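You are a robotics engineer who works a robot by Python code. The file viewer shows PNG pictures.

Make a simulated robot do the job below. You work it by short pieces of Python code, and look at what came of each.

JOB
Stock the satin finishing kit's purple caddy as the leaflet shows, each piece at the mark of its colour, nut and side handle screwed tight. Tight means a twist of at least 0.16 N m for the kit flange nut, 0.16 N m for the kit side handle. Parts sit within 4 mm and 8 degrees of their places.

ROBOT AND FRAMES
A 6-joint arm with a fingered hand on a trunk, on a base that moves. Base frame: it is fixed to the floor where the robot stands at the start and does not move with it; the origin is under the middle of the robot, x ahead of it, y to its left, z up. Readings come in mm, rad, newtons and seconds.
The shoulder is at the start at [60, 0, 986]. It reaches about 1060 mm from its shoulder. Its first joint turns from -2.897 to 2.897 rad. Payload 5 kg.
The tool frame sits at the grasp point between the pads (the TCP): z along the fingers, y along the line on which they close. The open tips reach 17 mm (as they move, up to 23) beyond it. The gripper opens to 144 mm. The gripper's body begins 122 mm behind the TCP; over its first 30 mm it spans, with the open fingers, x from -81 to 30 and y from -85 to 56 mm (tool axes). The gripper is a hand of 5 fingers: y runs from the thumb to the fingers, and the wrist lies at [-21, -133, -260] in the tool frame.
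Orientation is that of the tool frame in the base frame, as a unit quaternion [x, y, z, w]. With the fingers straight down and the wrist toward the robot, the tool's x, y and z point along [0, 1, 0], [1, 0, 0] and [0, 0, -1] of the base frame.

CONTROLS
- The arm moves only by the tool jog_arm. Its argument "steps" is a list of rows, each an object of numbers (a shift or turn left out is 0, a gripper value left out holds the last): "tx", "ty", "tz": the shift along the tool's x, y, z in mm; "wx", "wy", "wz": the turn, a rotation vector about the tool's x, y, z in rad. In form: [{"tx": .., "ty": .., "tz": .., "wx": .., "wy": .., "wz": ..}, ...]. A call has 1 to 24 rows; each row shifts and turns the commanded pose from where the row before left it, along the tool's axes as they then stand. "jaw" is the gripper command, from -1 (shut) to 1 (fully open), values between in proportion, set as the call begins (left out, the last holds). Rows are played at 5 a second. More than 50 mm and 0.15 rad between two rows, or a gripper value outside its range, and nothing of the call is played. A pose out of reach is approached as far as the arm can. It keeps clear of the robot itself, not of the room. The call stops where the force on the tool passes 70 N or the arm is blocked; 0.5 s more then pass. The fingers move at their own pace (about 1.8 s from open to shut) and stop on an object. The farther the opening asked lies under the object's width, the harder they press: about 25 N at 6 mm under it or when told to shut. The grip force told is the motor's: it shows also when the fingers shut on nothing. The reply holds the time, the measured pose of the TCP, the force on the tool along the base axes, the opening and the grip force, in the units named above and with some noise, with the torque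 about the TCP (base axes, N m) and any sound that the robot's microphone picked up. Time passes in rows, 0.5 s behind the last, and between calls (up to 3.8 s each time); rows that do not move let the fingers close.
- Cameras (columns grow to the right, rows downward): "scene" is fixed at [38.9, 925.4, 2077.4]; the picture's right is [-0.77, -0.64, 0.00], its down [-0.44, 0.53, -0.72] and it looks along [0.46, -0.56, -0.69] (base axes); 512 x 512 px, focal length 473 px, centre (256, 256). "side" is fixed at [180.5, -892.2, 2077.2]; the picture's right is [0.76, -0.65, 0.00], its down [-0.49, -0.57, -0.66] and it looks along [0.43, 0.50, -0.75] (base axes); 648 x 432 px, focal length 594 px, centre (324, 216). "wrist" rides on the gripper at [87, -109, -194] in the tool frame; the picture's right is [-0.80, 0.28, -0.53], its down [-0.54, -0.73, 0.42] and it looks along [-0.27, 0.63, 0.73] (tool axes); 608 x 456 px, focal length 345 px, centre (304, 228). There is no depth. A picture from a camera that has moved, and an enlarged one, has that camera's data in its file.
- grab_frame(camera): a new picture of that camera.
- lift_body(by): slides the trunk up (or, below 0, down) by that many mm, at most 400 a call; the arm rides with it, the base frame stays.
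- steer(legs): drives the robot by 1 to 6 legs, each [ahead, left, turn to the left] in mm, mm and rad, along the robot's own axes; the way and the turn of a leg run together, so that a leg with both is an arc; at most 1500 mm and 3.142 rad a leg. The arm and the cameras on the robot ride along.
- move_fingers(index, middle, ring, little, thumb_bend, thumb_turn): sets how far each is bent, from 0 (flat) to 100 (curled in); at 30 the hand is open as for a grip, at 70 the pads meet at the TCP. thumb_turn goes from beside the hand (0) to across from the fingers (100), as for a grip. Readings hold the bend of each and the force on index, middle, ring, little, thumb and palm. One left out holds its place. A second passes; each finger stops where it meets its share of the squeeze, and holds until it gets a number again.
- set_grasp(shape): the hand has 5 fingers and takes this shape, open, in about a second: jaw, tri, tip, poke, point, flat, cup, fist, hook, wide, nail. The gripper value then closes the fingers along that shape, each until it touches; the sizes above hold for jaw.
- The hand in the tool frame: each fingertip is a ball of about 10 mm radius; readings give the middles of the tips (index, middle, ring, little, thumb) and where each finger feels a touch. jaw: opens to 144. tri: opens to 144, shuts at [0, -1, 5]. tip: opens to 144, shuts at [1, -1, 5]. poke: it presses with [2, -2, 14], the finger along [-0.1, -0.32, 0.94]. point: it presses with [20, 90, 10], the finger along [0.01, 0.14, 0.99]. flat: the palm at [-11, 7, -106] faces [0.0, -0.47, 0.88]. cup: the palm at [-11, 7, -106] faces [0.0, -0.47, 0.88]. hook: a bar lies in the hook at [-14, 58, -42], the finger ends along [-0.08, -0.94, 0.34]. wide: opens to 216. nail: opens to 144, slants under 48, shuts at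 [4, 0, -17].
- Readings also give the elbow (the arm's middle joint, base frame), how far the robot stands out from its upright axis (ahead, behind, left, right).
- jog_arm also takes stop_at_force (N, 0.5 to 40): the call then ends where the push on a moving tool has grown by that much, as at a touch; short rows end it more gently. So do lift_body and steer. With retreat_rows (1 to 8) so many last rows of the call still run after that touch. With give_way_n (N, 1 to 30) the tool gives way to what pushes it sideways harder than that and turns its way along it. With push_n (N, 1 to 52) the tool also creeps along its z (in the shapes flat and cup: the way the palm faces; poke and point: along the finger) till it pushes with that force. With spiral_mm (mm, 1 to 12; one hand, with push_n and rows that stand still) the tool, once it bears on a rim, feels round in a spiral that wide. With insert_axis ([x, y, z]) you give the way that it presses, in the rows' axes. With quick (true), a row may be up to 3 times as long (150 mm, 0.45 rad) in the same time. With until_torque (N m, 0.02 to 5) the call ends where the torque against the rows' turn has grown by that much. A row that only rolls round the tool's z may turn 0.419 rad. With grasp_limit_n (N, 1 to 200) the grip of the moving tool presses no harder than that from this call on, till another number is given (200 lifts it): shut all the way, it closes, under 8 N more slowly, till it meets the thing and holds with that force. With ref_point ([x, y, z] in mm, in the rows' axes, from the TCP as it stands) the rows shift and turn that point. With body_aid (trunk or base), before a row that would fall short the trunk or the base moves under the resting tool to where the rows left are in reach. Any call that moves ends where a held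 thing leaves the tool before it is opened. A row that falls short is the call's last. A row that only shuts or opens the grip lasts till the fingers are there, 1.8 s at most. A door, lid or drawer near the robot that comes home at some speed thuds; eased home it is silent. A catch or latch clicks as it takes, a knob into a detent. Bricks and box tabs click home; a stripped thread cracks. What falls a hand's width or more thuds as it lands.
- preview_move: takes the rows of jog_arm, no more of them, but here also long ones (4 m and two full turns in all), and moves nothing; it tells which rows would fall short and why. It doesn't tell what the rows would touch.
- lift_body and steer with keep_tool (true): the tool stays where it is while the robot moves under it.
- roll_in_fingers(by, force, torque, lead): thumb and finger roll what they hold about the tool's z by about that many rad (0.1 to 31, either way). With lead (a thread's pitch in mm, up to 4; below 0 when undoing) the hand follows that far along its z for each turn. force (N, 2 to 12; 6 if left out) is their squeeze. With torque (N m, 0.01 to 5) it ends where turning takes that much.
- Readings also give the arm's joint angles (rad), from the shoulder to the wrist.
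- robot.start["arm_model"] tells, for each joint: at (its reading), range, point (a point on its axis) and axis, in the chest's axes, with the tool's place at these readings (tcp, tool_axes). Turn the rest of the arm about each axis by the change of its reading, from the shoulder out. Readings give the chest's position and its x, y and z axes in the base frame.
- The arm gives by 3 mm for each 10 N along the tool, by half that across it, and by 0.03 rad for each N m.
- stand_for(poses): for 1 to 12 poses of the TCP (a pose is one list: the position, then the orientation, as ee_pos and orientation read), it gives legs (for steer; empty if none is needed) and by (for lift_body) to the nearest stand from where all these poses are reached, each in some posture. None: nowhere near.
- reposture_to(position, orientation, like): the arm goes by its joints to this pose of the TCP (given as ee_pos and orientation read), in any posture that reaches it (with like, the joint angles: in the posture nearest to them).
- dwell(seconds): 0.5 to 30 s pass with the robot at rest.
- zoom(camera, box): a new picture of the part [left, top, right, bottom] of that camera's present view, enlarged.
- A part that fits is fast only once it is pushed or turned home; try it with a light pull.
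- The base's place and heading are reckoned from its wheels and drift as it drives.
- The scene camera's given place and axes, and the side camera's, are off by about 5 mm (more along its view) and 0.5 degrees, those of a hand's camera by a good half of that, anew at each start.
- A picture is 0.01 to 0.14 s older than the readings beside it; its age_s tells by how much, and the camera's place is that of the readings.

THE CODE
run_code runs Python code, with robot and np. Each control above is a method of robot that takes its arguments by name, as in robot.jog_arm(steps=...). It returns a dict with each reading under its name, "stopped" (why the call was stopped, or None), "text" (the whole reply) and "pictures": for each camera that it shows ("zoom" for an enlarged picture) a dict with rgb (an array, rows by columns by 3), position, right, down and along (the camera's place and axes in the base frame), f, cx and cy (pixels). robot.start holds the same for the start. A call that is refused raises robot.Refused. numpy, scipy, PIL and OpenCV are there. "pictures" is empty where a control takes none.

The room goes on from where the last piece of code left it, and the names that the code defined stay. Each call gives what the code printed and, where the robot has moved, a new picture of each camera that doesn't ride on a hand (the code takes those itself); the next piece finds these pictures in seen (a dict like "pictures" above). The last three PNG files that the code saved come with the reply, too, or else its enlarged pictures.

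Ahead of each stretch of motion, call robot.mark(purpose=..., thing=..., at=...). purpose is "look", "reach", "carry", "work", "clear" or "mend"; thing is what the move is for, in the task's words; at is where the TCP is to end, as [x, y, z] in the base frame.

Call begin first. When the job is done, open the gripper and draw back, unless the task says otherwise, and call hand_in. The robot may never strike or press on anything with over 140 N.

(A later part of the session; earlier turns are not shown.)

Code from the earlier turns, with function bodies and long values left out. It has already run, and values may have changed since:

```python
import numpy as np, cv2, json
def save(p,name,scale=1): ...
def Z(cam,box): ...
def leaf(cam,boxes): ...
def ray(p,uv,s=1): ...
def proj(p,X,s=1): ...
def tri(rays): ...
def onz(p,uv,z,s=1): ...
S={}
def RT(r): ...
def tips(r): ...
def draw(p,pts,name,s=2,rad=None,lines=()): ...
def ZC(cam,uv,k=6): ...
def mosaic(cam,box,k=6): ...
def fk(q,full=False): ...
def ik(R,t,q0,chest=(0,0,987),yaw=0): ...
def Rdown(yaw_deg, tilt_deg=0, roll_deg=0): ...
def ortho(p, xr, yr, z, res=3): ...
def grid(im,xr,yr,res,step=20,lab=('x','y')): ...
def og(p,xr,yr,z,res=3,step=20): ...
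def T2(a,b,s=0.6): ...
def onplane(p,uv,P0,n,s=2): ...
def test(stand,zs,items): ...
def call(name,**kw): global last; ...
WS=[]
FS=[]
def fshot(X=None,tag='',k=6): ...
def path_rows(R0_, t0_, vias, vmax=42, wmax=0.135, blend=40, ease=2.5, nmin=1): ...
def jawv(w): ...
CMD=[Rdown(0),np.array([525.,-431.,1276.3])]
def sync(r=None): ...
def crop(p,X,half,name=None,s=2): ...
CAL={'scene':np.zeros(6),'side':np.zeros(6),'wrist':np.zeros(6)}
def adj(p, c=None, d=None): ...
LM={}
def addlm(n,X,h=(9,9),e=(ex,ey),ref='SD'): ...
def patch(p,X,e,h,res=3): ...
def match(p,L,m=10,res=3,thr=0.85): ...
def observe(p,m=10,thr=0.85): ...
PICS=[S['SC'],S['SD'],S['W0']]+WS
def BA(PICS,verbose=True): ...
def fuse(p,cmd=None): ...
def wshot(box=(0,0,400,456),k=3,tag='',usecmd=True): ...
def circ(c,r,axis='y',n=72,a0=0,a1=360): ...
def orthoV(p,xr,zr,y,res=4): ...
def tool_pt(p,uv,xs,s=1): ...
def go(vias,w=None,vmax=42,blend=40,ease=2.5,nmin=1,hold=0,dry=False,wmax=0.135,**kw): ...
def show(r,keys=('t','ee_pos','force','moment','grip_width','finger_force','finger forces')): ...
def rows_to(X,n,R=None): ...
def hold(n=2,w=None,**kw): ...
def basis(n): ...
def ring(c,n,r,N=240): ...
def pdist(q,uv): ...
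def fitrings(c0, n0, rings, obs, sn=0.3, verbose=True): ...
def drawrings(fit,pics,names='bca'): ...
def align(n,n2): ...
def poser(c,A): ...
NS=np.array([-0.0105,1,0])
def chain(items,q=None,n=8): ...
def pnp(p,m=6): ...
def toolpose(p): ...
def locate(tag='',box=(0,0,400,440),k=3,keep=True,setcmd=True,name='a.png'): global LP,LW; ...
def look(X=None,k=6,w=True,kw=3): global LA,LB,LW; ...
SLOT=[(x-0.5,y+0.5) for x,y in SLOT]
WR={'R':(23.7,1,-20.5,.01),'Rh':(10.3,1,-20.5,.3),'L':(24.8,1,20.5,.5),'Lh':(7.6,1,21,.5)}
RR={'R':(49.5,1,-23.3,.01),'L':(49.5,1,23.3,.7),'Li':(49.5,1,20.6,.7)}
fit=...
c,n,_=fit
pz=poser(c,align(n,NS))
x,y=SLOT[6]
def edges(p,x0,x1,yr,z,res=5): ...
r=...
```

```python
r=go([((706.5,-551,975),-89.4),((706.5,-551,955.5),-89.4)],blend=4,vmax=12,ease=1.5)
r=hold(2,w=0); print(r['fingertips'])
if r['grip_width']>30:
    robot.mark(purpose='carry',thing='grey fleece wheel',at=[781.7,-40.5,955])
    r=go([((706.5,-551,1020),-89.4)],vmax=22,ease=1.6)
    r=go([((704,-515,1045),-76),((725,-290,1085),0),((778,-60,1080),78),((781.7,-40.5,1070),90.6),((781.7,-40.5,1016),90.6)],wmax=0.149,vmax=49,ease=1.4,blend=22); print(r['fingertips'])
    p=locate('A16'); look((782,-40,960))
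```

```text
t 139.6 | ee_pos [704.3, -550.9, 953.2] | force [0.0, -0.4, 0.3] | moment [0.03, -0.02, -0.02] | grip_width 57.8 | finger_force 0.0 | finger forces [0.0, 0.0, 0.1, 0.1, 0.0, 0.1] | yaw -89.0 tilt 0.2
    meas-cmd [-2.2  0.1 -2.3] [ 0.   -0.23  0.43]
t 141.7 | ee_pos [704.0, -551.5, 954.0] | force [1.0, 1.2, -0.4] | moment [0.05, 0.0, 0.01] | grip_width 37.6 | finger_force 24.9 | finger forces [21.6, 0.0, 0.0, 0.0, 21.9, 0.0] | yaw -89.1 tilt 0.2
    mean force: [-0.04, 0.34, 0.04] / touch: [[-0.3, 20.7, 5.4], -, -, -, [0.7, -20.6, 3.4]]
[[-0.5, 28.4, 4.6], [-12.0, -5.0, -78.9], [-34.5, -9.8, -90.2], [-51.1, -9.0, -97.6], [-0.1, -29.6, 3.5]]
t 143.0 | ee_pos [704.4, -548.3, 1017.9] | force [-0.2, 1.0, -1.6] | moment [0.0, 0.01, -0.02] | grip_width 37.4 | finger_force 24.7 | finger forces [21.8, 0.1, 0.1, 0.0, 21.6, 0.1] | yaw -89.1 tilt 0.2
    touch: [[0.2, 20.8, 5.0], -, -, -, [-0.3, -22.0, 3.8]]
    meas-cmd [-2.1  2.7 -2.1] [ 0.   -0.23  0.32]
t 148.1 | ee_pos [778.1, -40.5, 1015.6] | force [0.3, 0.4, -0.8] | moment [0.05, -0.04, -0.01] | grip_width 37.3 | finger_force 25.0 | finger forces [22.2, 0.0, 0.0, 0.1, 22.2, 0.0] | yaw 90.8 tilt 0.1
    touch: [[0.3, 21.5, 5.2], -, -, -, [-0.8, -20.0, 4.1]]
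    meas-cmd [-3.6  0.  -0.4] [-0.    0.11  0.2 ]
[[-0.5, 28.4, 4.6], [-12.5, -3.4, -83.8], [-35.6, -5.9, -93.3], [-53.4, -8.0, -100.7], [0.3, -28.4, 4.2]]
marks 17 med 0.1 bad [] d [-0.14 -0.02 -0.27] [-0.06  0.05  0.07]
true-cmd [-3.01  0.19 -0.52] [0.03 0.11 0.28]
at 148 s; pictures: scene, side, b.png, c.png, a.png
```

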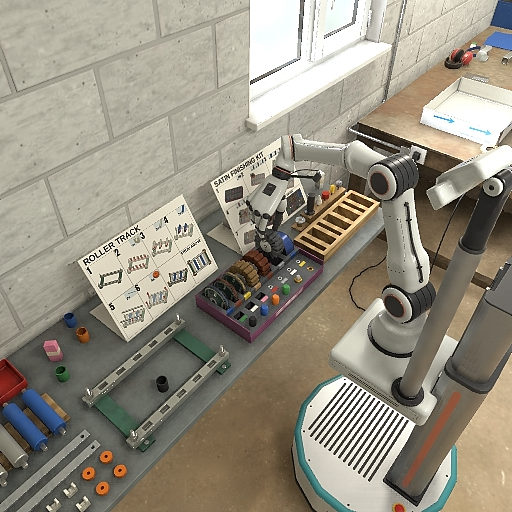

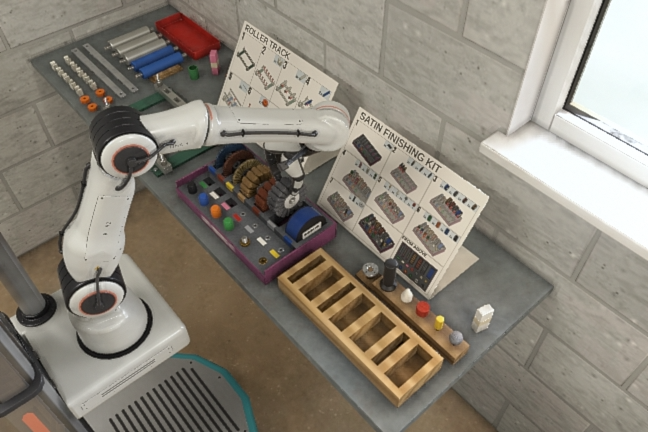

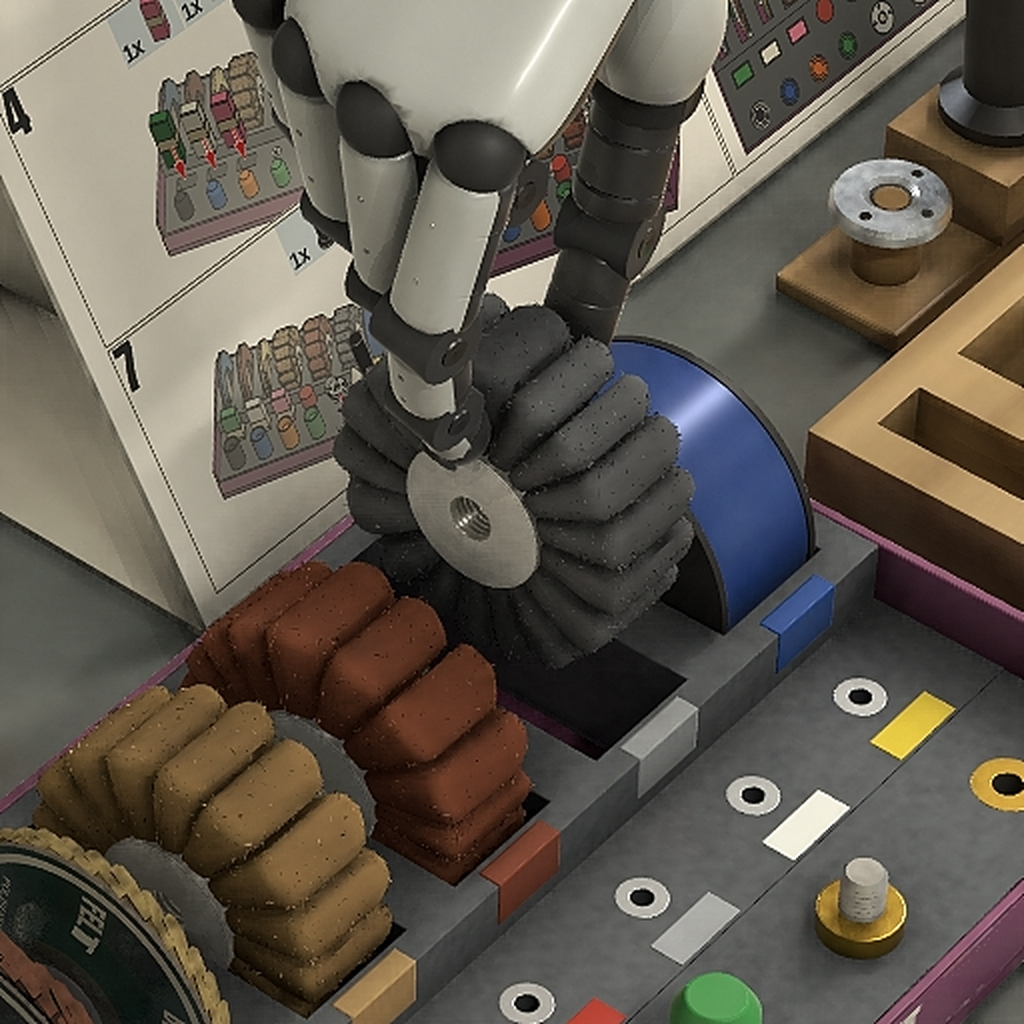

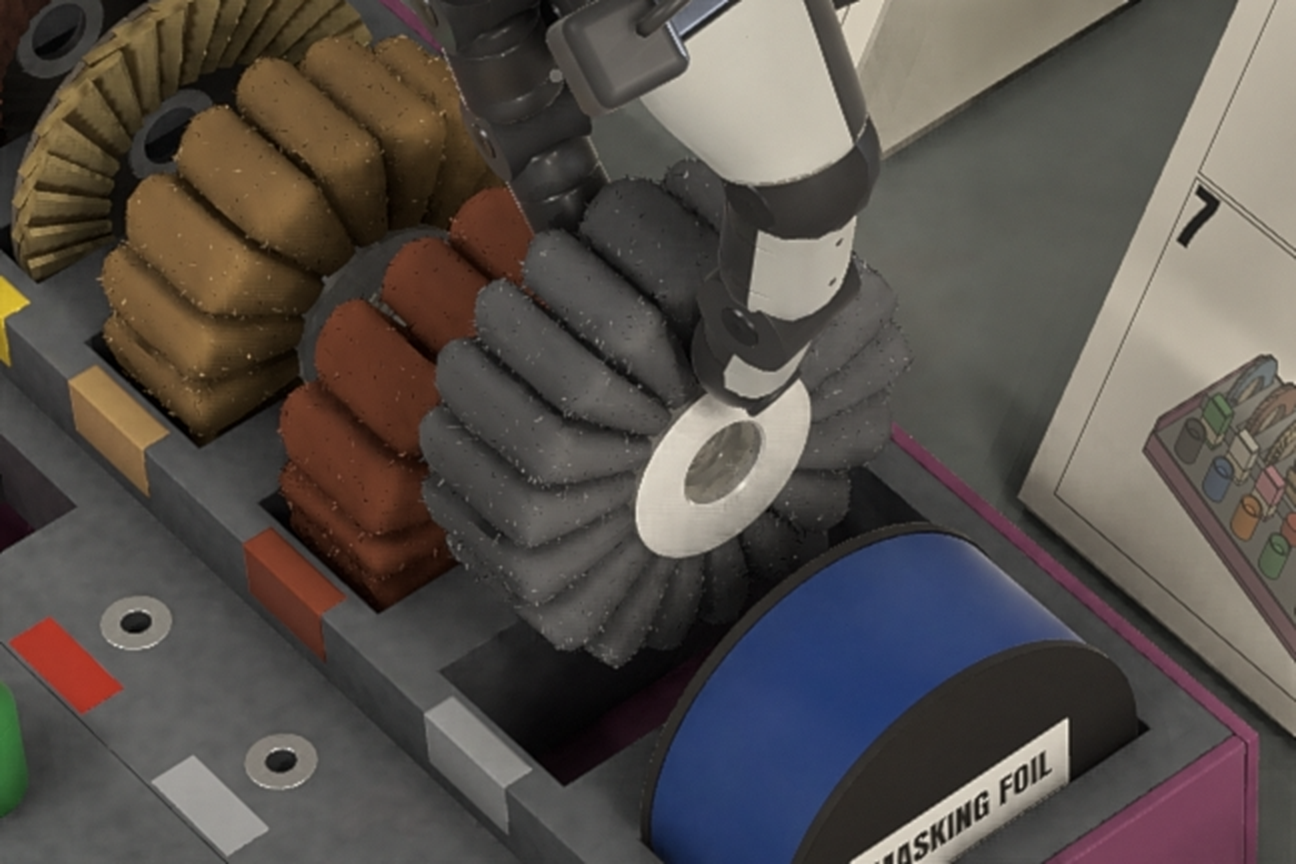

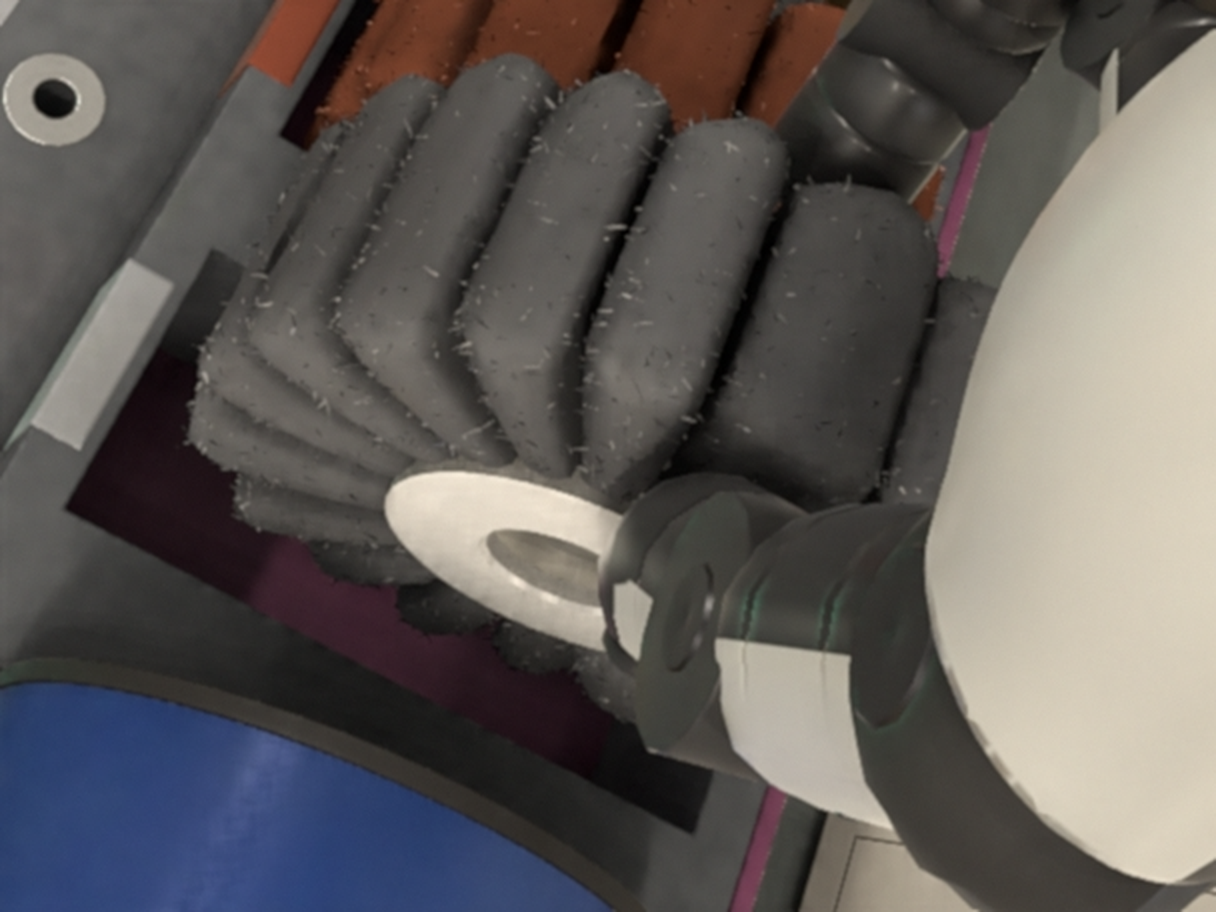

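```python
fit=fitrings((779,-40,968),(0,1,0),WR,[
 (LB,2,'R',[(811,420),(801,462),(766,511),(724,546),(683,557),(648,541),(636,500),(647,456),(678,413),(800,378)]),
 (LB,2,'Rh',[(761,443),(750,475),(711,502),(686,479),(702,441),(741,420)]),
 (LA,2,'L',[(539,554),(530,580),(507,588),(468,572),(428,532),(407,480),(508,479),(532,519)]),
 (LA,2,'Lh',[(449,505),(459,495),(481,505),(491,528),(481,540),(459,529)]),
 (LW,2,'R',[(384,510),(408,479),(470,471),(540,483),(610,510),(420,567),(490,612),(570,644)]),
 (LW,2,'Rh',[(486,545),(508,530),(560,538),(520,578),(575,601)])])
print(CMD[1]); c,n,_=fit
pz=poser(c,align(n,NS)); x,y=781.7,-40.5; print(pz((x,y,958))[0])
if np.degrees(np.arccos(n@NS))<4 and abs(c[1]-y)<4:
    r=go([pz((x,y,961)),pz((x,y,902))],stop_at_force=5,vmax=14,blend=3); print(r['fingertips'], 'centre z',CMD[1][2]-pz((0,0,0))[0][2])
```

```text
centre [777.96 -40.86 968.37] normal [-0.003, 1.0, -0.026] {'R': [23.8, -20.5], 'Rh': [10.2, -20.3], 'L': [24.6, 19.9], 'Lh': [7.8, 21.2]} rms 0.27688532267551896
[ 778.69  -40.31 1015.48]
[ 782.45  -41.17 1005.1 ]
t 151.4 | ee_pos [782.0, -40.7, 954.3] | force [0.8, -0.8, -1.2] | moment [-0.05, -0.01, -0.06] | grip_width 37.1 | finger_force 24.7 | finger forces [23.1, 0.1, 0.1, 0.0, 23.7, 0.0] | yaw 91.1 tilt 1.4
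    touch: [[0.2, 21.1, 5.9], -, -, -, [-0.9, -22.1, 4.1]] / stopped in row 7: the force on the tool changed by as much as was asked; the commanded pose now lies on the row's line, as far along as the tool got
    cmd [782.45 -41.17 954.29]
[[-0.5, 28.4, 4.6], [-12.5, -3.4, -83.8], [-35.6, -5.9, -93.3], [-53.4, -8.0, -100.7], [0.3, -28.4, 4.2]] centre z 907.1830099443284
at 151 s; pictures: scene, side
```

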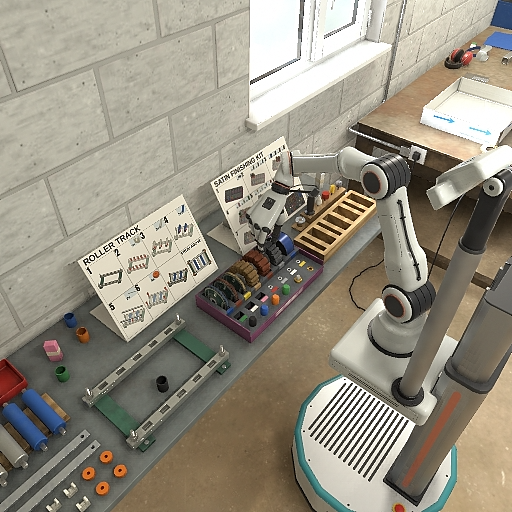

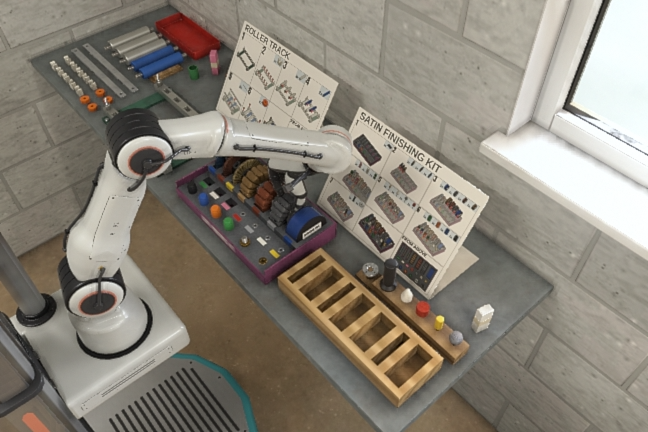

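```python
BA(PICS); CAL0={k:v.copy() for k,v in CAL.items()}
zl=LM['h_red']['X'][2]
W={p['tag']:p for p in WS}
g=S['gb1']; 
for k_ in('position','right','down','along','tool','d'): g[k_]=W['A3'][k_]
def T3(*obs):
    X,e=tri([ray(adj(p),uv,s) for p,uv,s in obs]); return X,np.round(e,1)
for nm,a6,a13,a2 in[('w_c1',(196,321),(345,243),(555,138)),('w_c2',(264,305),(398,234),(589,129)),('w_c3',(175,217),(321,156),(532,71)),('w_c4',(101,238),(264,172),(499,78)),('w_b1',(192,495),(318,414),(509,283))]:
    print(nm,*T3((W['A6'],a6,1),(W['A13'],a13,1),(W['A2'],a2,1)))
save(np.vstack([og(adj(q),(625,725),(-135,255),zl,3.5,10) for q in(S['SC'],S['SD'],W['A3'])]),'a.png')
zb=925
row1=[og(adj(q),(895,955),(-610,-550),zb,6,10) for q in(S['SC'],S['SD'],W['A13'])]
row2=[og(adj(q),(990,1050),(650,710),zb,6,10) for q in(S['SC'],S['SD'])]+[og(adj(g),(1050,1110),(-10,50),zb,6,10)]
save(np.vstack([np.hstack(row1),np.hstack(row2)]),'b.png')
```

```text
rms mm 0.08749644426569693
scene [-1.07  2.54  3.41] [-0.07  0.16 -0.63]
side [3.07 0.24 3.15] [-0.04 -0.36  0.05]
wrist [ 1.78  0.05 -2.6 ] [ 0.07 -0.12  0.02]
None 63 [ 3.68 -1.26  0.52] [-0.03  0.    0.16]
A0 70 [-0.16  0.22 -0.3 ] [ 0.09 -0.   -0.02]
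A1 41 [-0.03 -0.13 -0.5 ] [-0.04  0.07  0.09]
A2 26 [ 0.   -0.06 -0.05] [-0.03 -0.01  0.04]
A3 25 [ 0.92 -0.31  0.03] [-0.05 -0.05 -0.03]
A4 21 [-0.23 -0.35  0.35] [ 0.05 -0.    0.  ]
A5 34 [ 0.45  0.1  -0.62] [0.04 0.03 0.  ]
A6 6 [ 0.2  -0.76 -0.57] [-0.02 -0.02  0.02]
A7 9 [-0.12  0.18 -0.03] [0.   0.01 0.  ]
A8 19 [0.   0.59 0.59] [ 0.    0.   -0.01]
A9 12 [ 0.07 -0.12 -0.39] [-0.02 -0.01 -0.01]
A10 27 [-0.24 -0.19  0.13] [ 0.02  0.01 -0.06]
A11 42 [-0.86  0.14  0.84] [ 0.05 -0.03 -0.02]
A13 11 [0.02 0.07 0.41] [-0.02 -0.04 -0.  ]
A14 19 [0.49 0.47 0.02] [-0.02 -0.02 -0.03]
A15 4 [-0.28  0.47 -0.15] [ 0.02  0.   -0.02]
A16 17 [-0.34 -0.32 -0.18] [-0.03  0.02  0.07]
h_red [695.83  52.52 880.88] +- [0.33 0.33 2.31]
h_yel [ 697.69 -110.04  880.86] +- [0.26 0.26 2.32]
h_handle [ 642.5  -108.27  880.78] +- [0.28 0.32 2.33]
tag_green [676.4  210.74 881.14] +- [0.45 0.47 2.32]
rk_blL [ 649.68 -307.47  896.59] +- [0.29 0.28 2.32]
rk_blR [ 649.31 -329.67  896.73] +- [0.3  0.29 2.32]
sf00 [914.23 -67.85 901.49] +- [0.34 0.34 2.33]
w_c1 [ 913.53 -565.63  925.22] [0.  0.5 0.5]
w_c2 [ 907.07 -581.24  926.21] [0.5 0.4 0.6]
w_c3 [ 937.52 -590.04  925.18] [0.3 0.4 0.1]
w_c4 [ 939.84 -567.91  928.99] [0.4 0.7 0.3]
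w_b1 [ 910.91 -562.59  850.5 ] [0.4 0.5 0.4]
at 151 s; pictures: a.png, b.png
```

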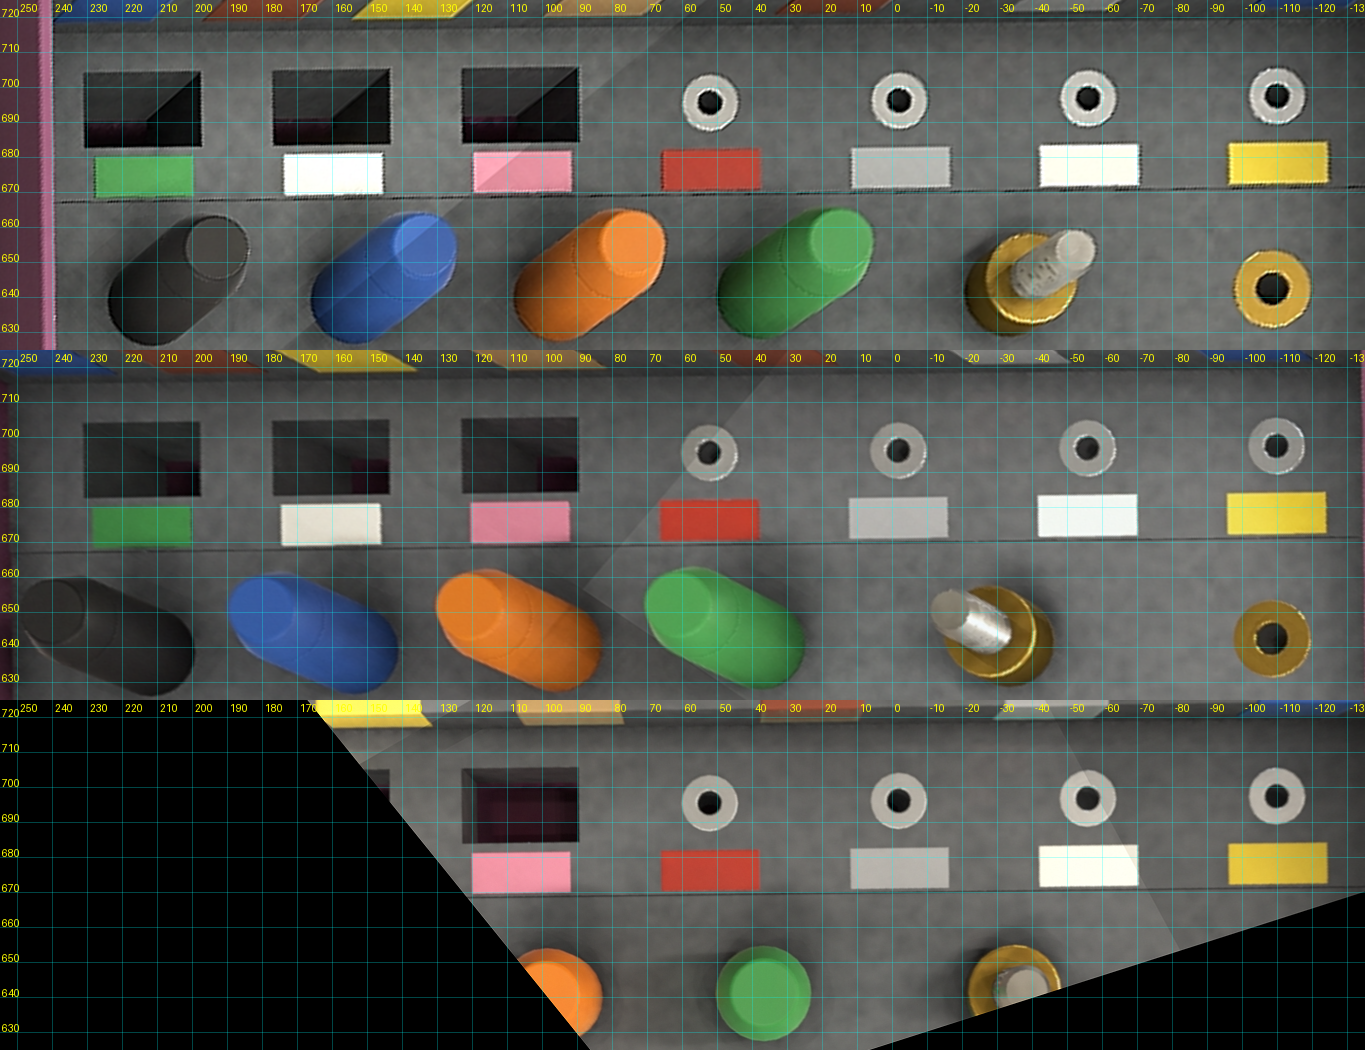

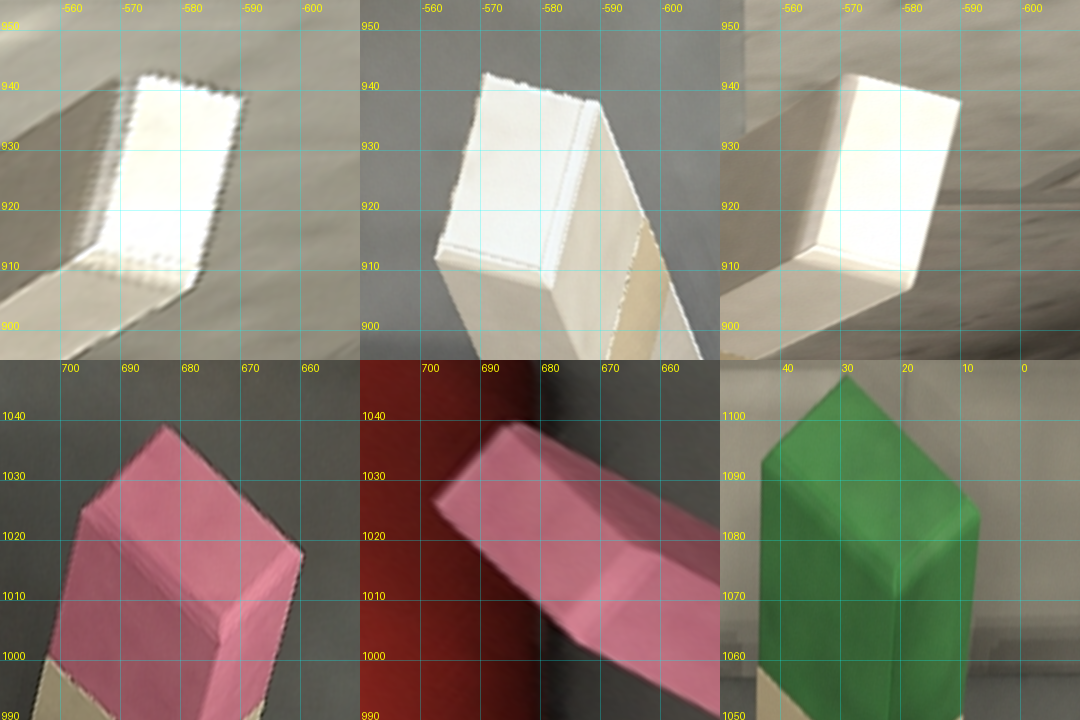

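```python
def T2(a,b,s=0.6):
    X,e=tri([ray(adj(S['SC']),a,s),ray(adj(S['SD']),b,s)]); return X,round(e[0],1)
ENV={}
for k,a,b in [('RT_TL',(207,508),(449,38)),('RT_TR',(584,268),(787,263)),('RT_BL',(387,799),(346,358)),('RT_BR',(714,536),(647,606)),
              ('SF_TL',(685,225),(863,349)),('SF_TR',(948,58),(1332,675)),('SF_BL',(803,487),(709,696)),('sill top',(852,17),(1297,480))]:
    ENV[k]=T2(a,b)[0]; print(k,*T2(a,b))
def orthoX(p,yr,zr,x,res=1):
    ys=yr[1]-(np.arange(int((yr[1]-yr[0])*res))+0.5)/res; zs=zr[1]-(np.arange(int((zr[1]-zr[0])*res))+0.5)/res
    G=np.stack(np.broadcast_arrays(np.array(float(x)),ys[None,:],zs[:,None]),-1); uv=proj(p,G)-0.5
    return cv2.remap(p['rgb'],uv[...,0].astype(np.float32),uv[...,1].astype(np.float32),cv2.INTER_CUBIC)
def hp(im):
    g=im.astype(np.float32).mean(2); return cv2.GaussianBlur(g,(0,0),1)-cv2.GaussianBlur(g,(0,0),8)
sc=[]
for x in range(1135,1185,2):
    a,b=[hp(orthoX(adj(S[k]),(-200,150),(1090,1200),x))[12:-12,12:-12] for k in('SC','SD')]; sc.append((round(float(np.corrcoef(a.ravel(),b.ravel())[0,1]),2),x))
print(sorted(sc)[-4:])
q=adj(W['A3']); print('bench back edge',onz(q,(712,335),850.8),onz(q,(920,480),850.8),'RT plate corner',onz(q,(691,378),852),'SF plate',onz(q,(834,518),852))
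print('gussets',onz(adj(S['sc_gb']|{'cam':'scene'}),(753,480),853,2),onz(adj(S['sd_gb']|{'cam':'side'}),(583,527),853,2))
Xh=CMD[1]+CMD[0]@np.array([0,-70,-170]); a,b=fshot(Xh,k=3); HP=[(adj(a),adj(b),CMD[0].copy(),CMD[1].copy())]; save(a,'a.png',2); save(b,'b.png',2)
```

```text
RT_TL [1053.01  504.9  1112.35] 0.6
RT_TR [1061.07   84.73 1111.58] 0.4
RT_BL [903.82 502.29 852.49] 0.4
RT_BR [912.65  82.13 849.18] 0.9
SF_TL [1035.97  -26.39 1112.09] 0.5
SF_TR [1038.92 -447.09 1111.58] 0.0
SF_BL [887.57 -27.11 852.21] 0.6
sill top [1099.69 -354.73 1175.34] 2.1
[(0.77, 1151), (0.81, 1157), (0.88, 1153), (0.94, 1155)]
bench back edge [1144.8   92.2  850.8] [1152.65  -63.56  850.8 ] RT plate corner [1101.73   86.59  852.  ] SF plate [1076.37  -25.24  852.  ]
gussets [1065.76 -105.58  853.  ] [1087.32  164.66  853.  ]
at 151 s; pictures: a.png, b.png
```

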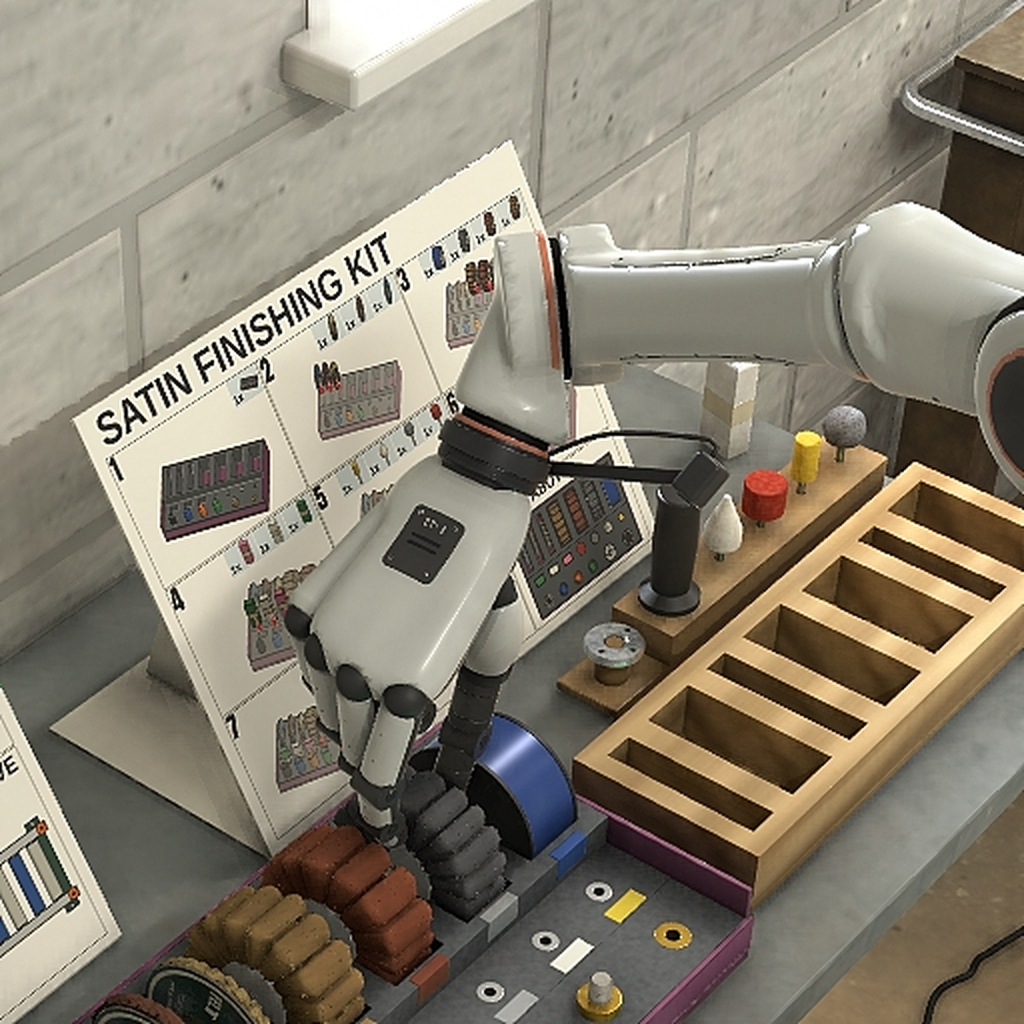

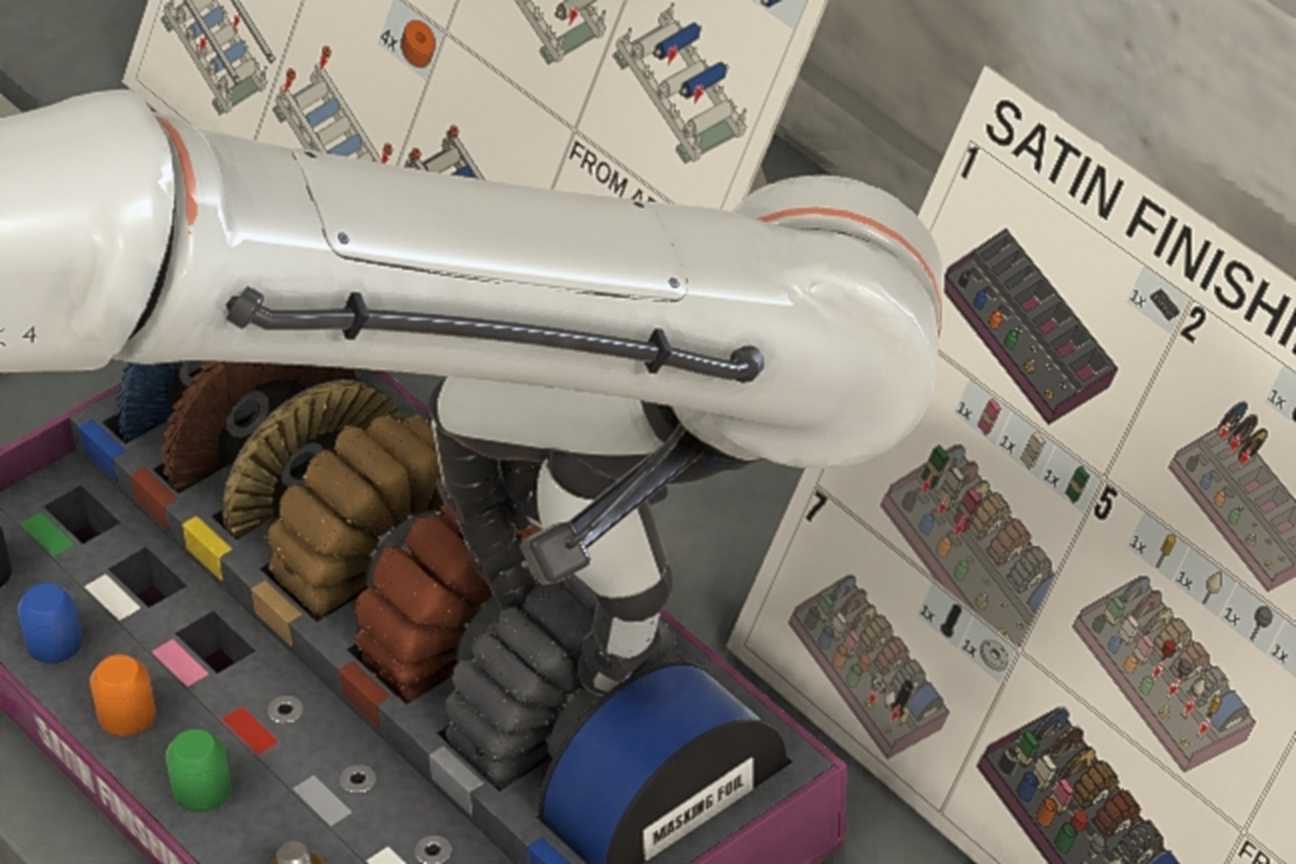

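```python
def fsat(t): return [f for f in FS if abs(f[0]['r']['t']-t)<0.15][0]
def tooltri(obs):
    rays=[]
    for p,R,t,uv in obs:
        o,d=ray(p,uv,2); rays.append((R.T@(o-t),R.T@d))
    X,e=tri(rays); return X,np.round(e,1)
fA6=fsat(57.1); R6,t6=toolpose(W['A6']); f8=fsat(78.6); R8,t8=toolpose(W['A8']); f9=fsat(89.7); R9,t9=toolpose(W['A9']); f10=fsat(96.7); R10,t10=toolpose(W['A10'])
h=HP[0]
for nm,ua,ub,uc in[('iMCP',(407,703),(962,57),(478,175)),('mMCP',(353,684),(848,180),(377,155)),('rMCP',(313,655),(680,246),(303,112)),('lMCP',(298,623),(513,270),(259,68))]:
    print(nm,*tooltri([(h[0],h[2],h[3],ua),(adj(f8[1]),R8,t8,ub),(adj(f10[0]),R10,t10,uc)]))
print('cam',tooltri([(h[0],h[2],h[3],(697,485)),(h[1],h[2],h[3],(552,552))]))
print('iPIP',tooltri([(adj(f9[0]),R9,t9,(402,352)),(adj(f10[0]),R10,t10,(460,380))]))
def caps(w=25):
    y=w/2+9
    C=[((0,y,5),(2,y+12,-10),10,10),((2,y+12,-10),(7,y*0.75+27,-43),10.5,12),((7,y*0.75+27,-43),(12,40,-108),12,13),
       ((0,-y,5),(0,-y*0.75-17,-20),11.5,13),((0,-y*0.75-17,-20),(0,-y*0.35-38,-62),13,16),((0,-y*0.35-38,-62),(0,-42,-100),16,22),((0,-42,-100),(0,-40,-132),22,18),
       ((-14,46,-103),(-13,35,-38),13,13),((-13,35,-38),(-12,2,-48),13,11),((-12,2,-48),(-12,-5,-75),11,10),
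       ((-40,42,-108),(-37,33,-48),13,13),((-37,33,-48),(-35,0,-58),13,11),((-35,0,-58),(-35,-9,-85),11,10),
       ((-65,33,-115),(-57,25,-62),12,12),((-57,25,-62),(-53,-5,-70),12,11),((-53,-5,-70),(-52,-10,-95),11,10),
       ((12,35,-112),(5,-55,-160),17,24),((-14,38,-110),(-15,-58,-165),18,26),((-40,34,-114),(-35,-58,-165),18,26),((-64,26,-118),(-52,-50,-160),16,24),
       ((-21,-72,-180),(-21,-91,-204),37,37),((-21,-91,-204),(-21,-120,-243),37,48),((-21,-133,-260),(-21,-133,-260),58,58),
       ((10,-90,-200),(87,-113,-200),9,9),((90,-115,-202),(90,-115,-202),21,21)]
    P=[];Rr=[];ID=[]
    for i,(a,b,r0,r1) in enumerate(C):
        a,b=np.array(a,float),np.array(b,float); n=max(int(np.linalg.norm(a-b)/7),1)
        for s in np.linspace(0,1,n+1): P.append(a+(b-a)*s);Rr.append(r0+(r1-r0)*s);ID.append(i)
    return np.array(P),np.array(Rr),np.array(ID)
def drawhand(p,R,t,w,name=None):
    P_,R_,_=caps(w); X=P_@R.T+t; H,Wd=p['rgb'].shape[:2]; m=np.zeros((H*2,Wd*2),np.uint8)
    for x,r_ in zip(X,R_):
        d=x-p['position']; d/=np.linalg.norm(d); q=proj(p,ring(x,d,r_,24),2); cv2.fillPoly(m,[q.round().astype(np.int32)],255)
    im=cv2.resize(p['rgb'],None,fx=2,fy=2,interpolation=cv2.INTER_CUBIC); cs,_=cv2.findContours(m,cv2.RETR_LIST,cv2.CHAIN_APPROX_NONE); cv2.drawContours(im,cs,-1,(0,255,0),1)
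    if name: save(im,name)
    return im
drawhand(h[0],h[2],h[3],40,'a.png')
f0=fsat(3.2); R0_,t0_=toolpose(W['A0']); drawhand(adj(f0[0]),R0_,t0_,144,'b.png')
f1=fsat(6.4); R1_,t1_=toolpose(W['A1']); drawhand(adj(S['sd_hand']|{'cam':'side'}),*toolpose(S['W0']),144,'c.png');
```

```text
iMCP [  17.39   44.76 -109.02] [1.4 1.9 1.3]
mMCP [ -14.47   50.34 -108.75] [0.4 1.6 1.3]
rMCP [ -45.83   43.7  -109.91] [1.7 0.2 1.8]
lMCP [ -70.1    29.32 -110.69] [0.2 0.2 0.4]
cam (array([  90.16, -115.21, -201.07]), array([0.1, 0.1]))
iPIP (array([ 12.1 ,  47.02, -39.91]), array([0.1, 0.1]))
at 151 s; pictures: a.png, b.png, c.png
```

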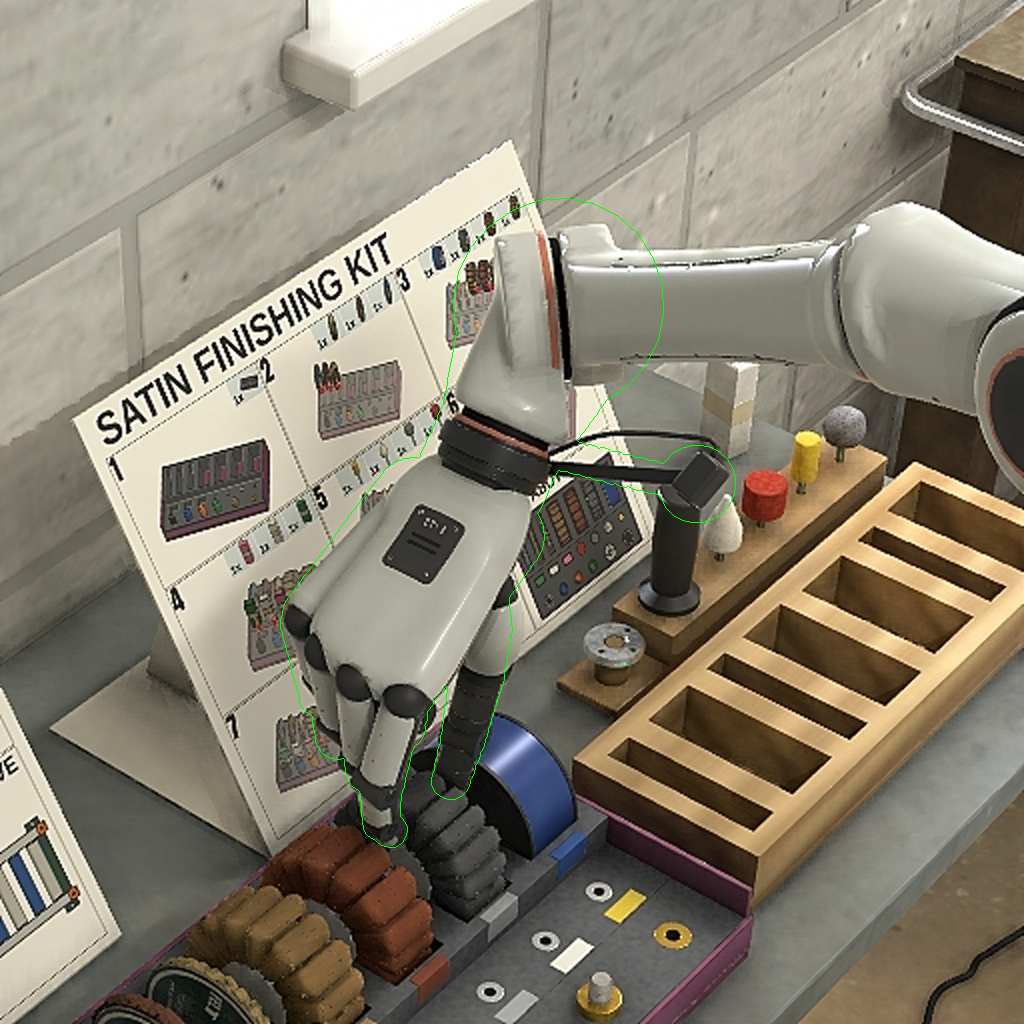

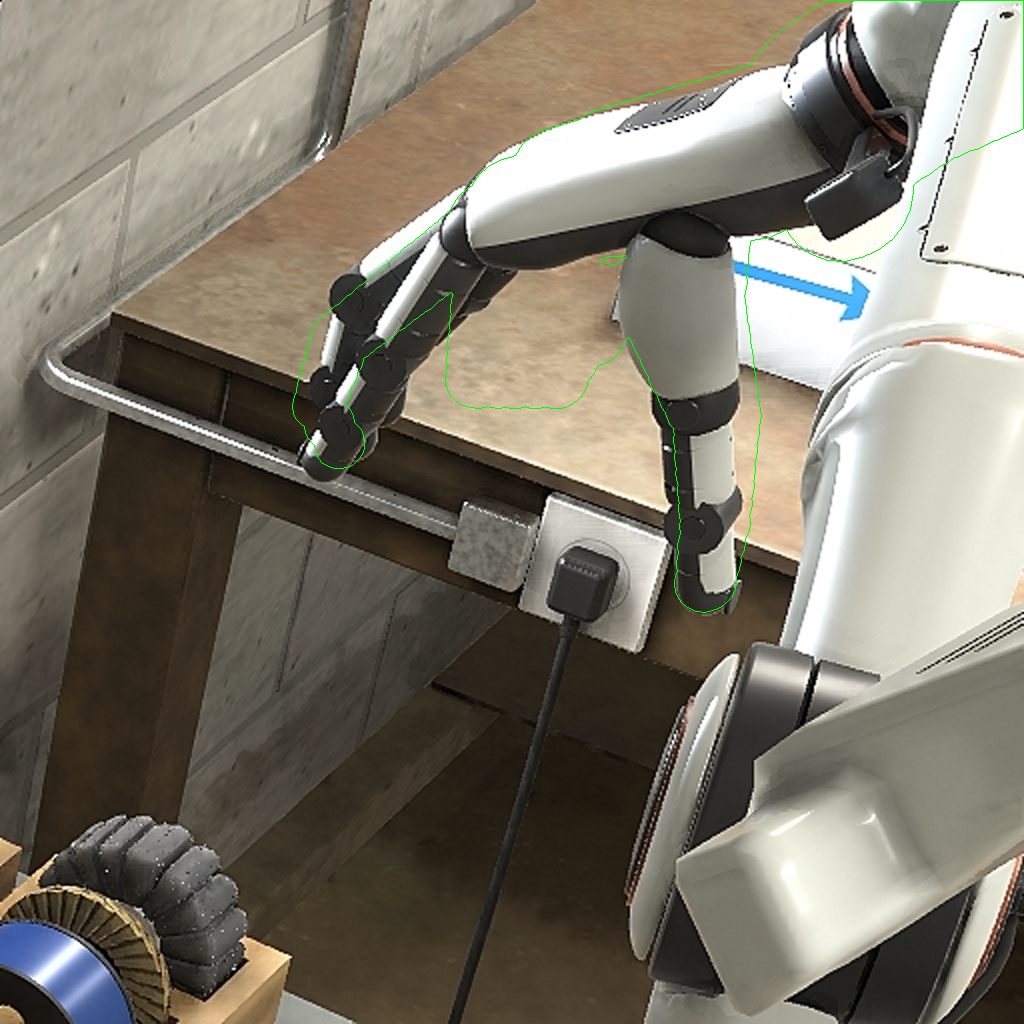

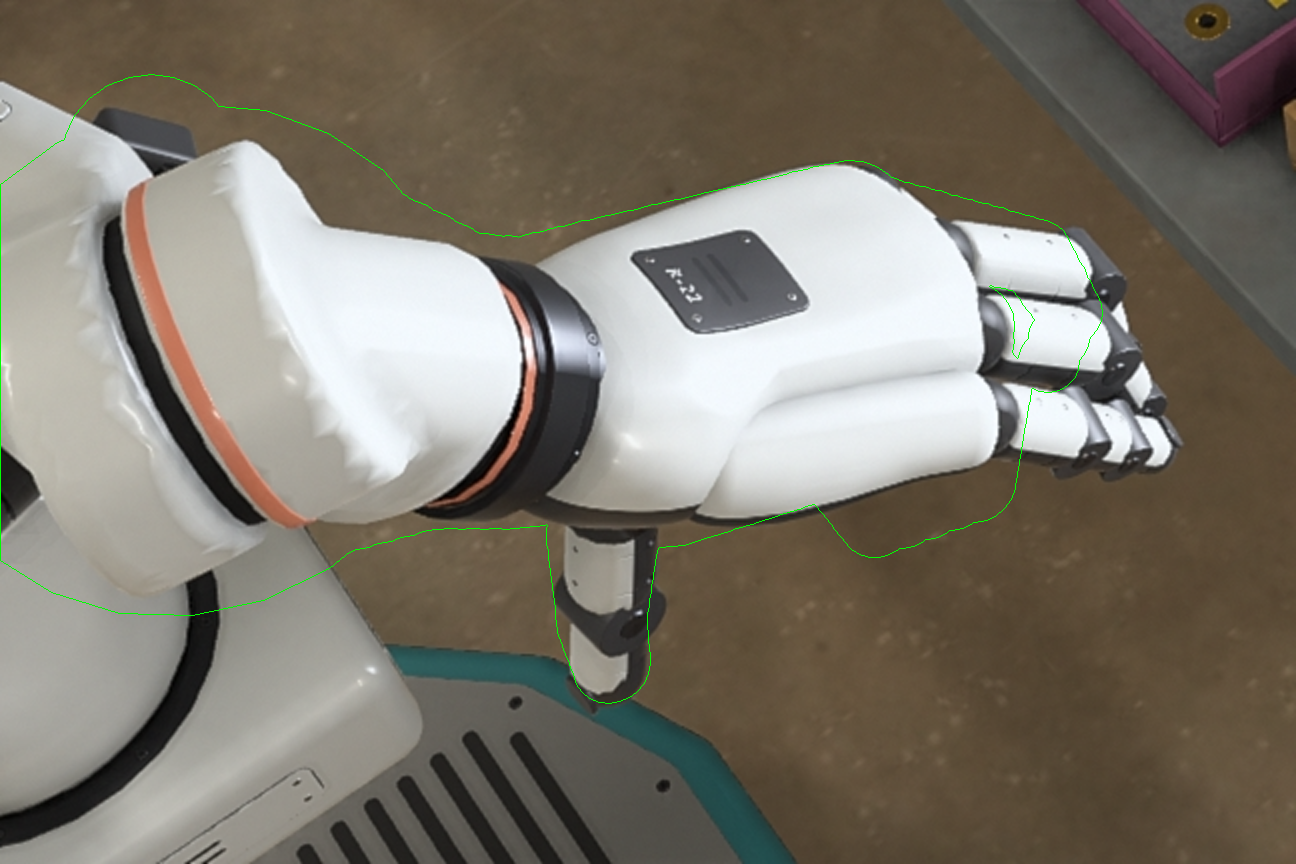

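```python
import inspect
Xb=np.array([925,-576,890.])
a,b=fshot(Xb,k=6); save(a,'a.png',2); save(b,'b.png',2); WA,WB=adj(a),adj(b)
save(robot.grab_frame(camera='side')['pictures']['side'],'c.png',2)
```

```text
at 151 s; pictures: a.png, b.png, c.png
```

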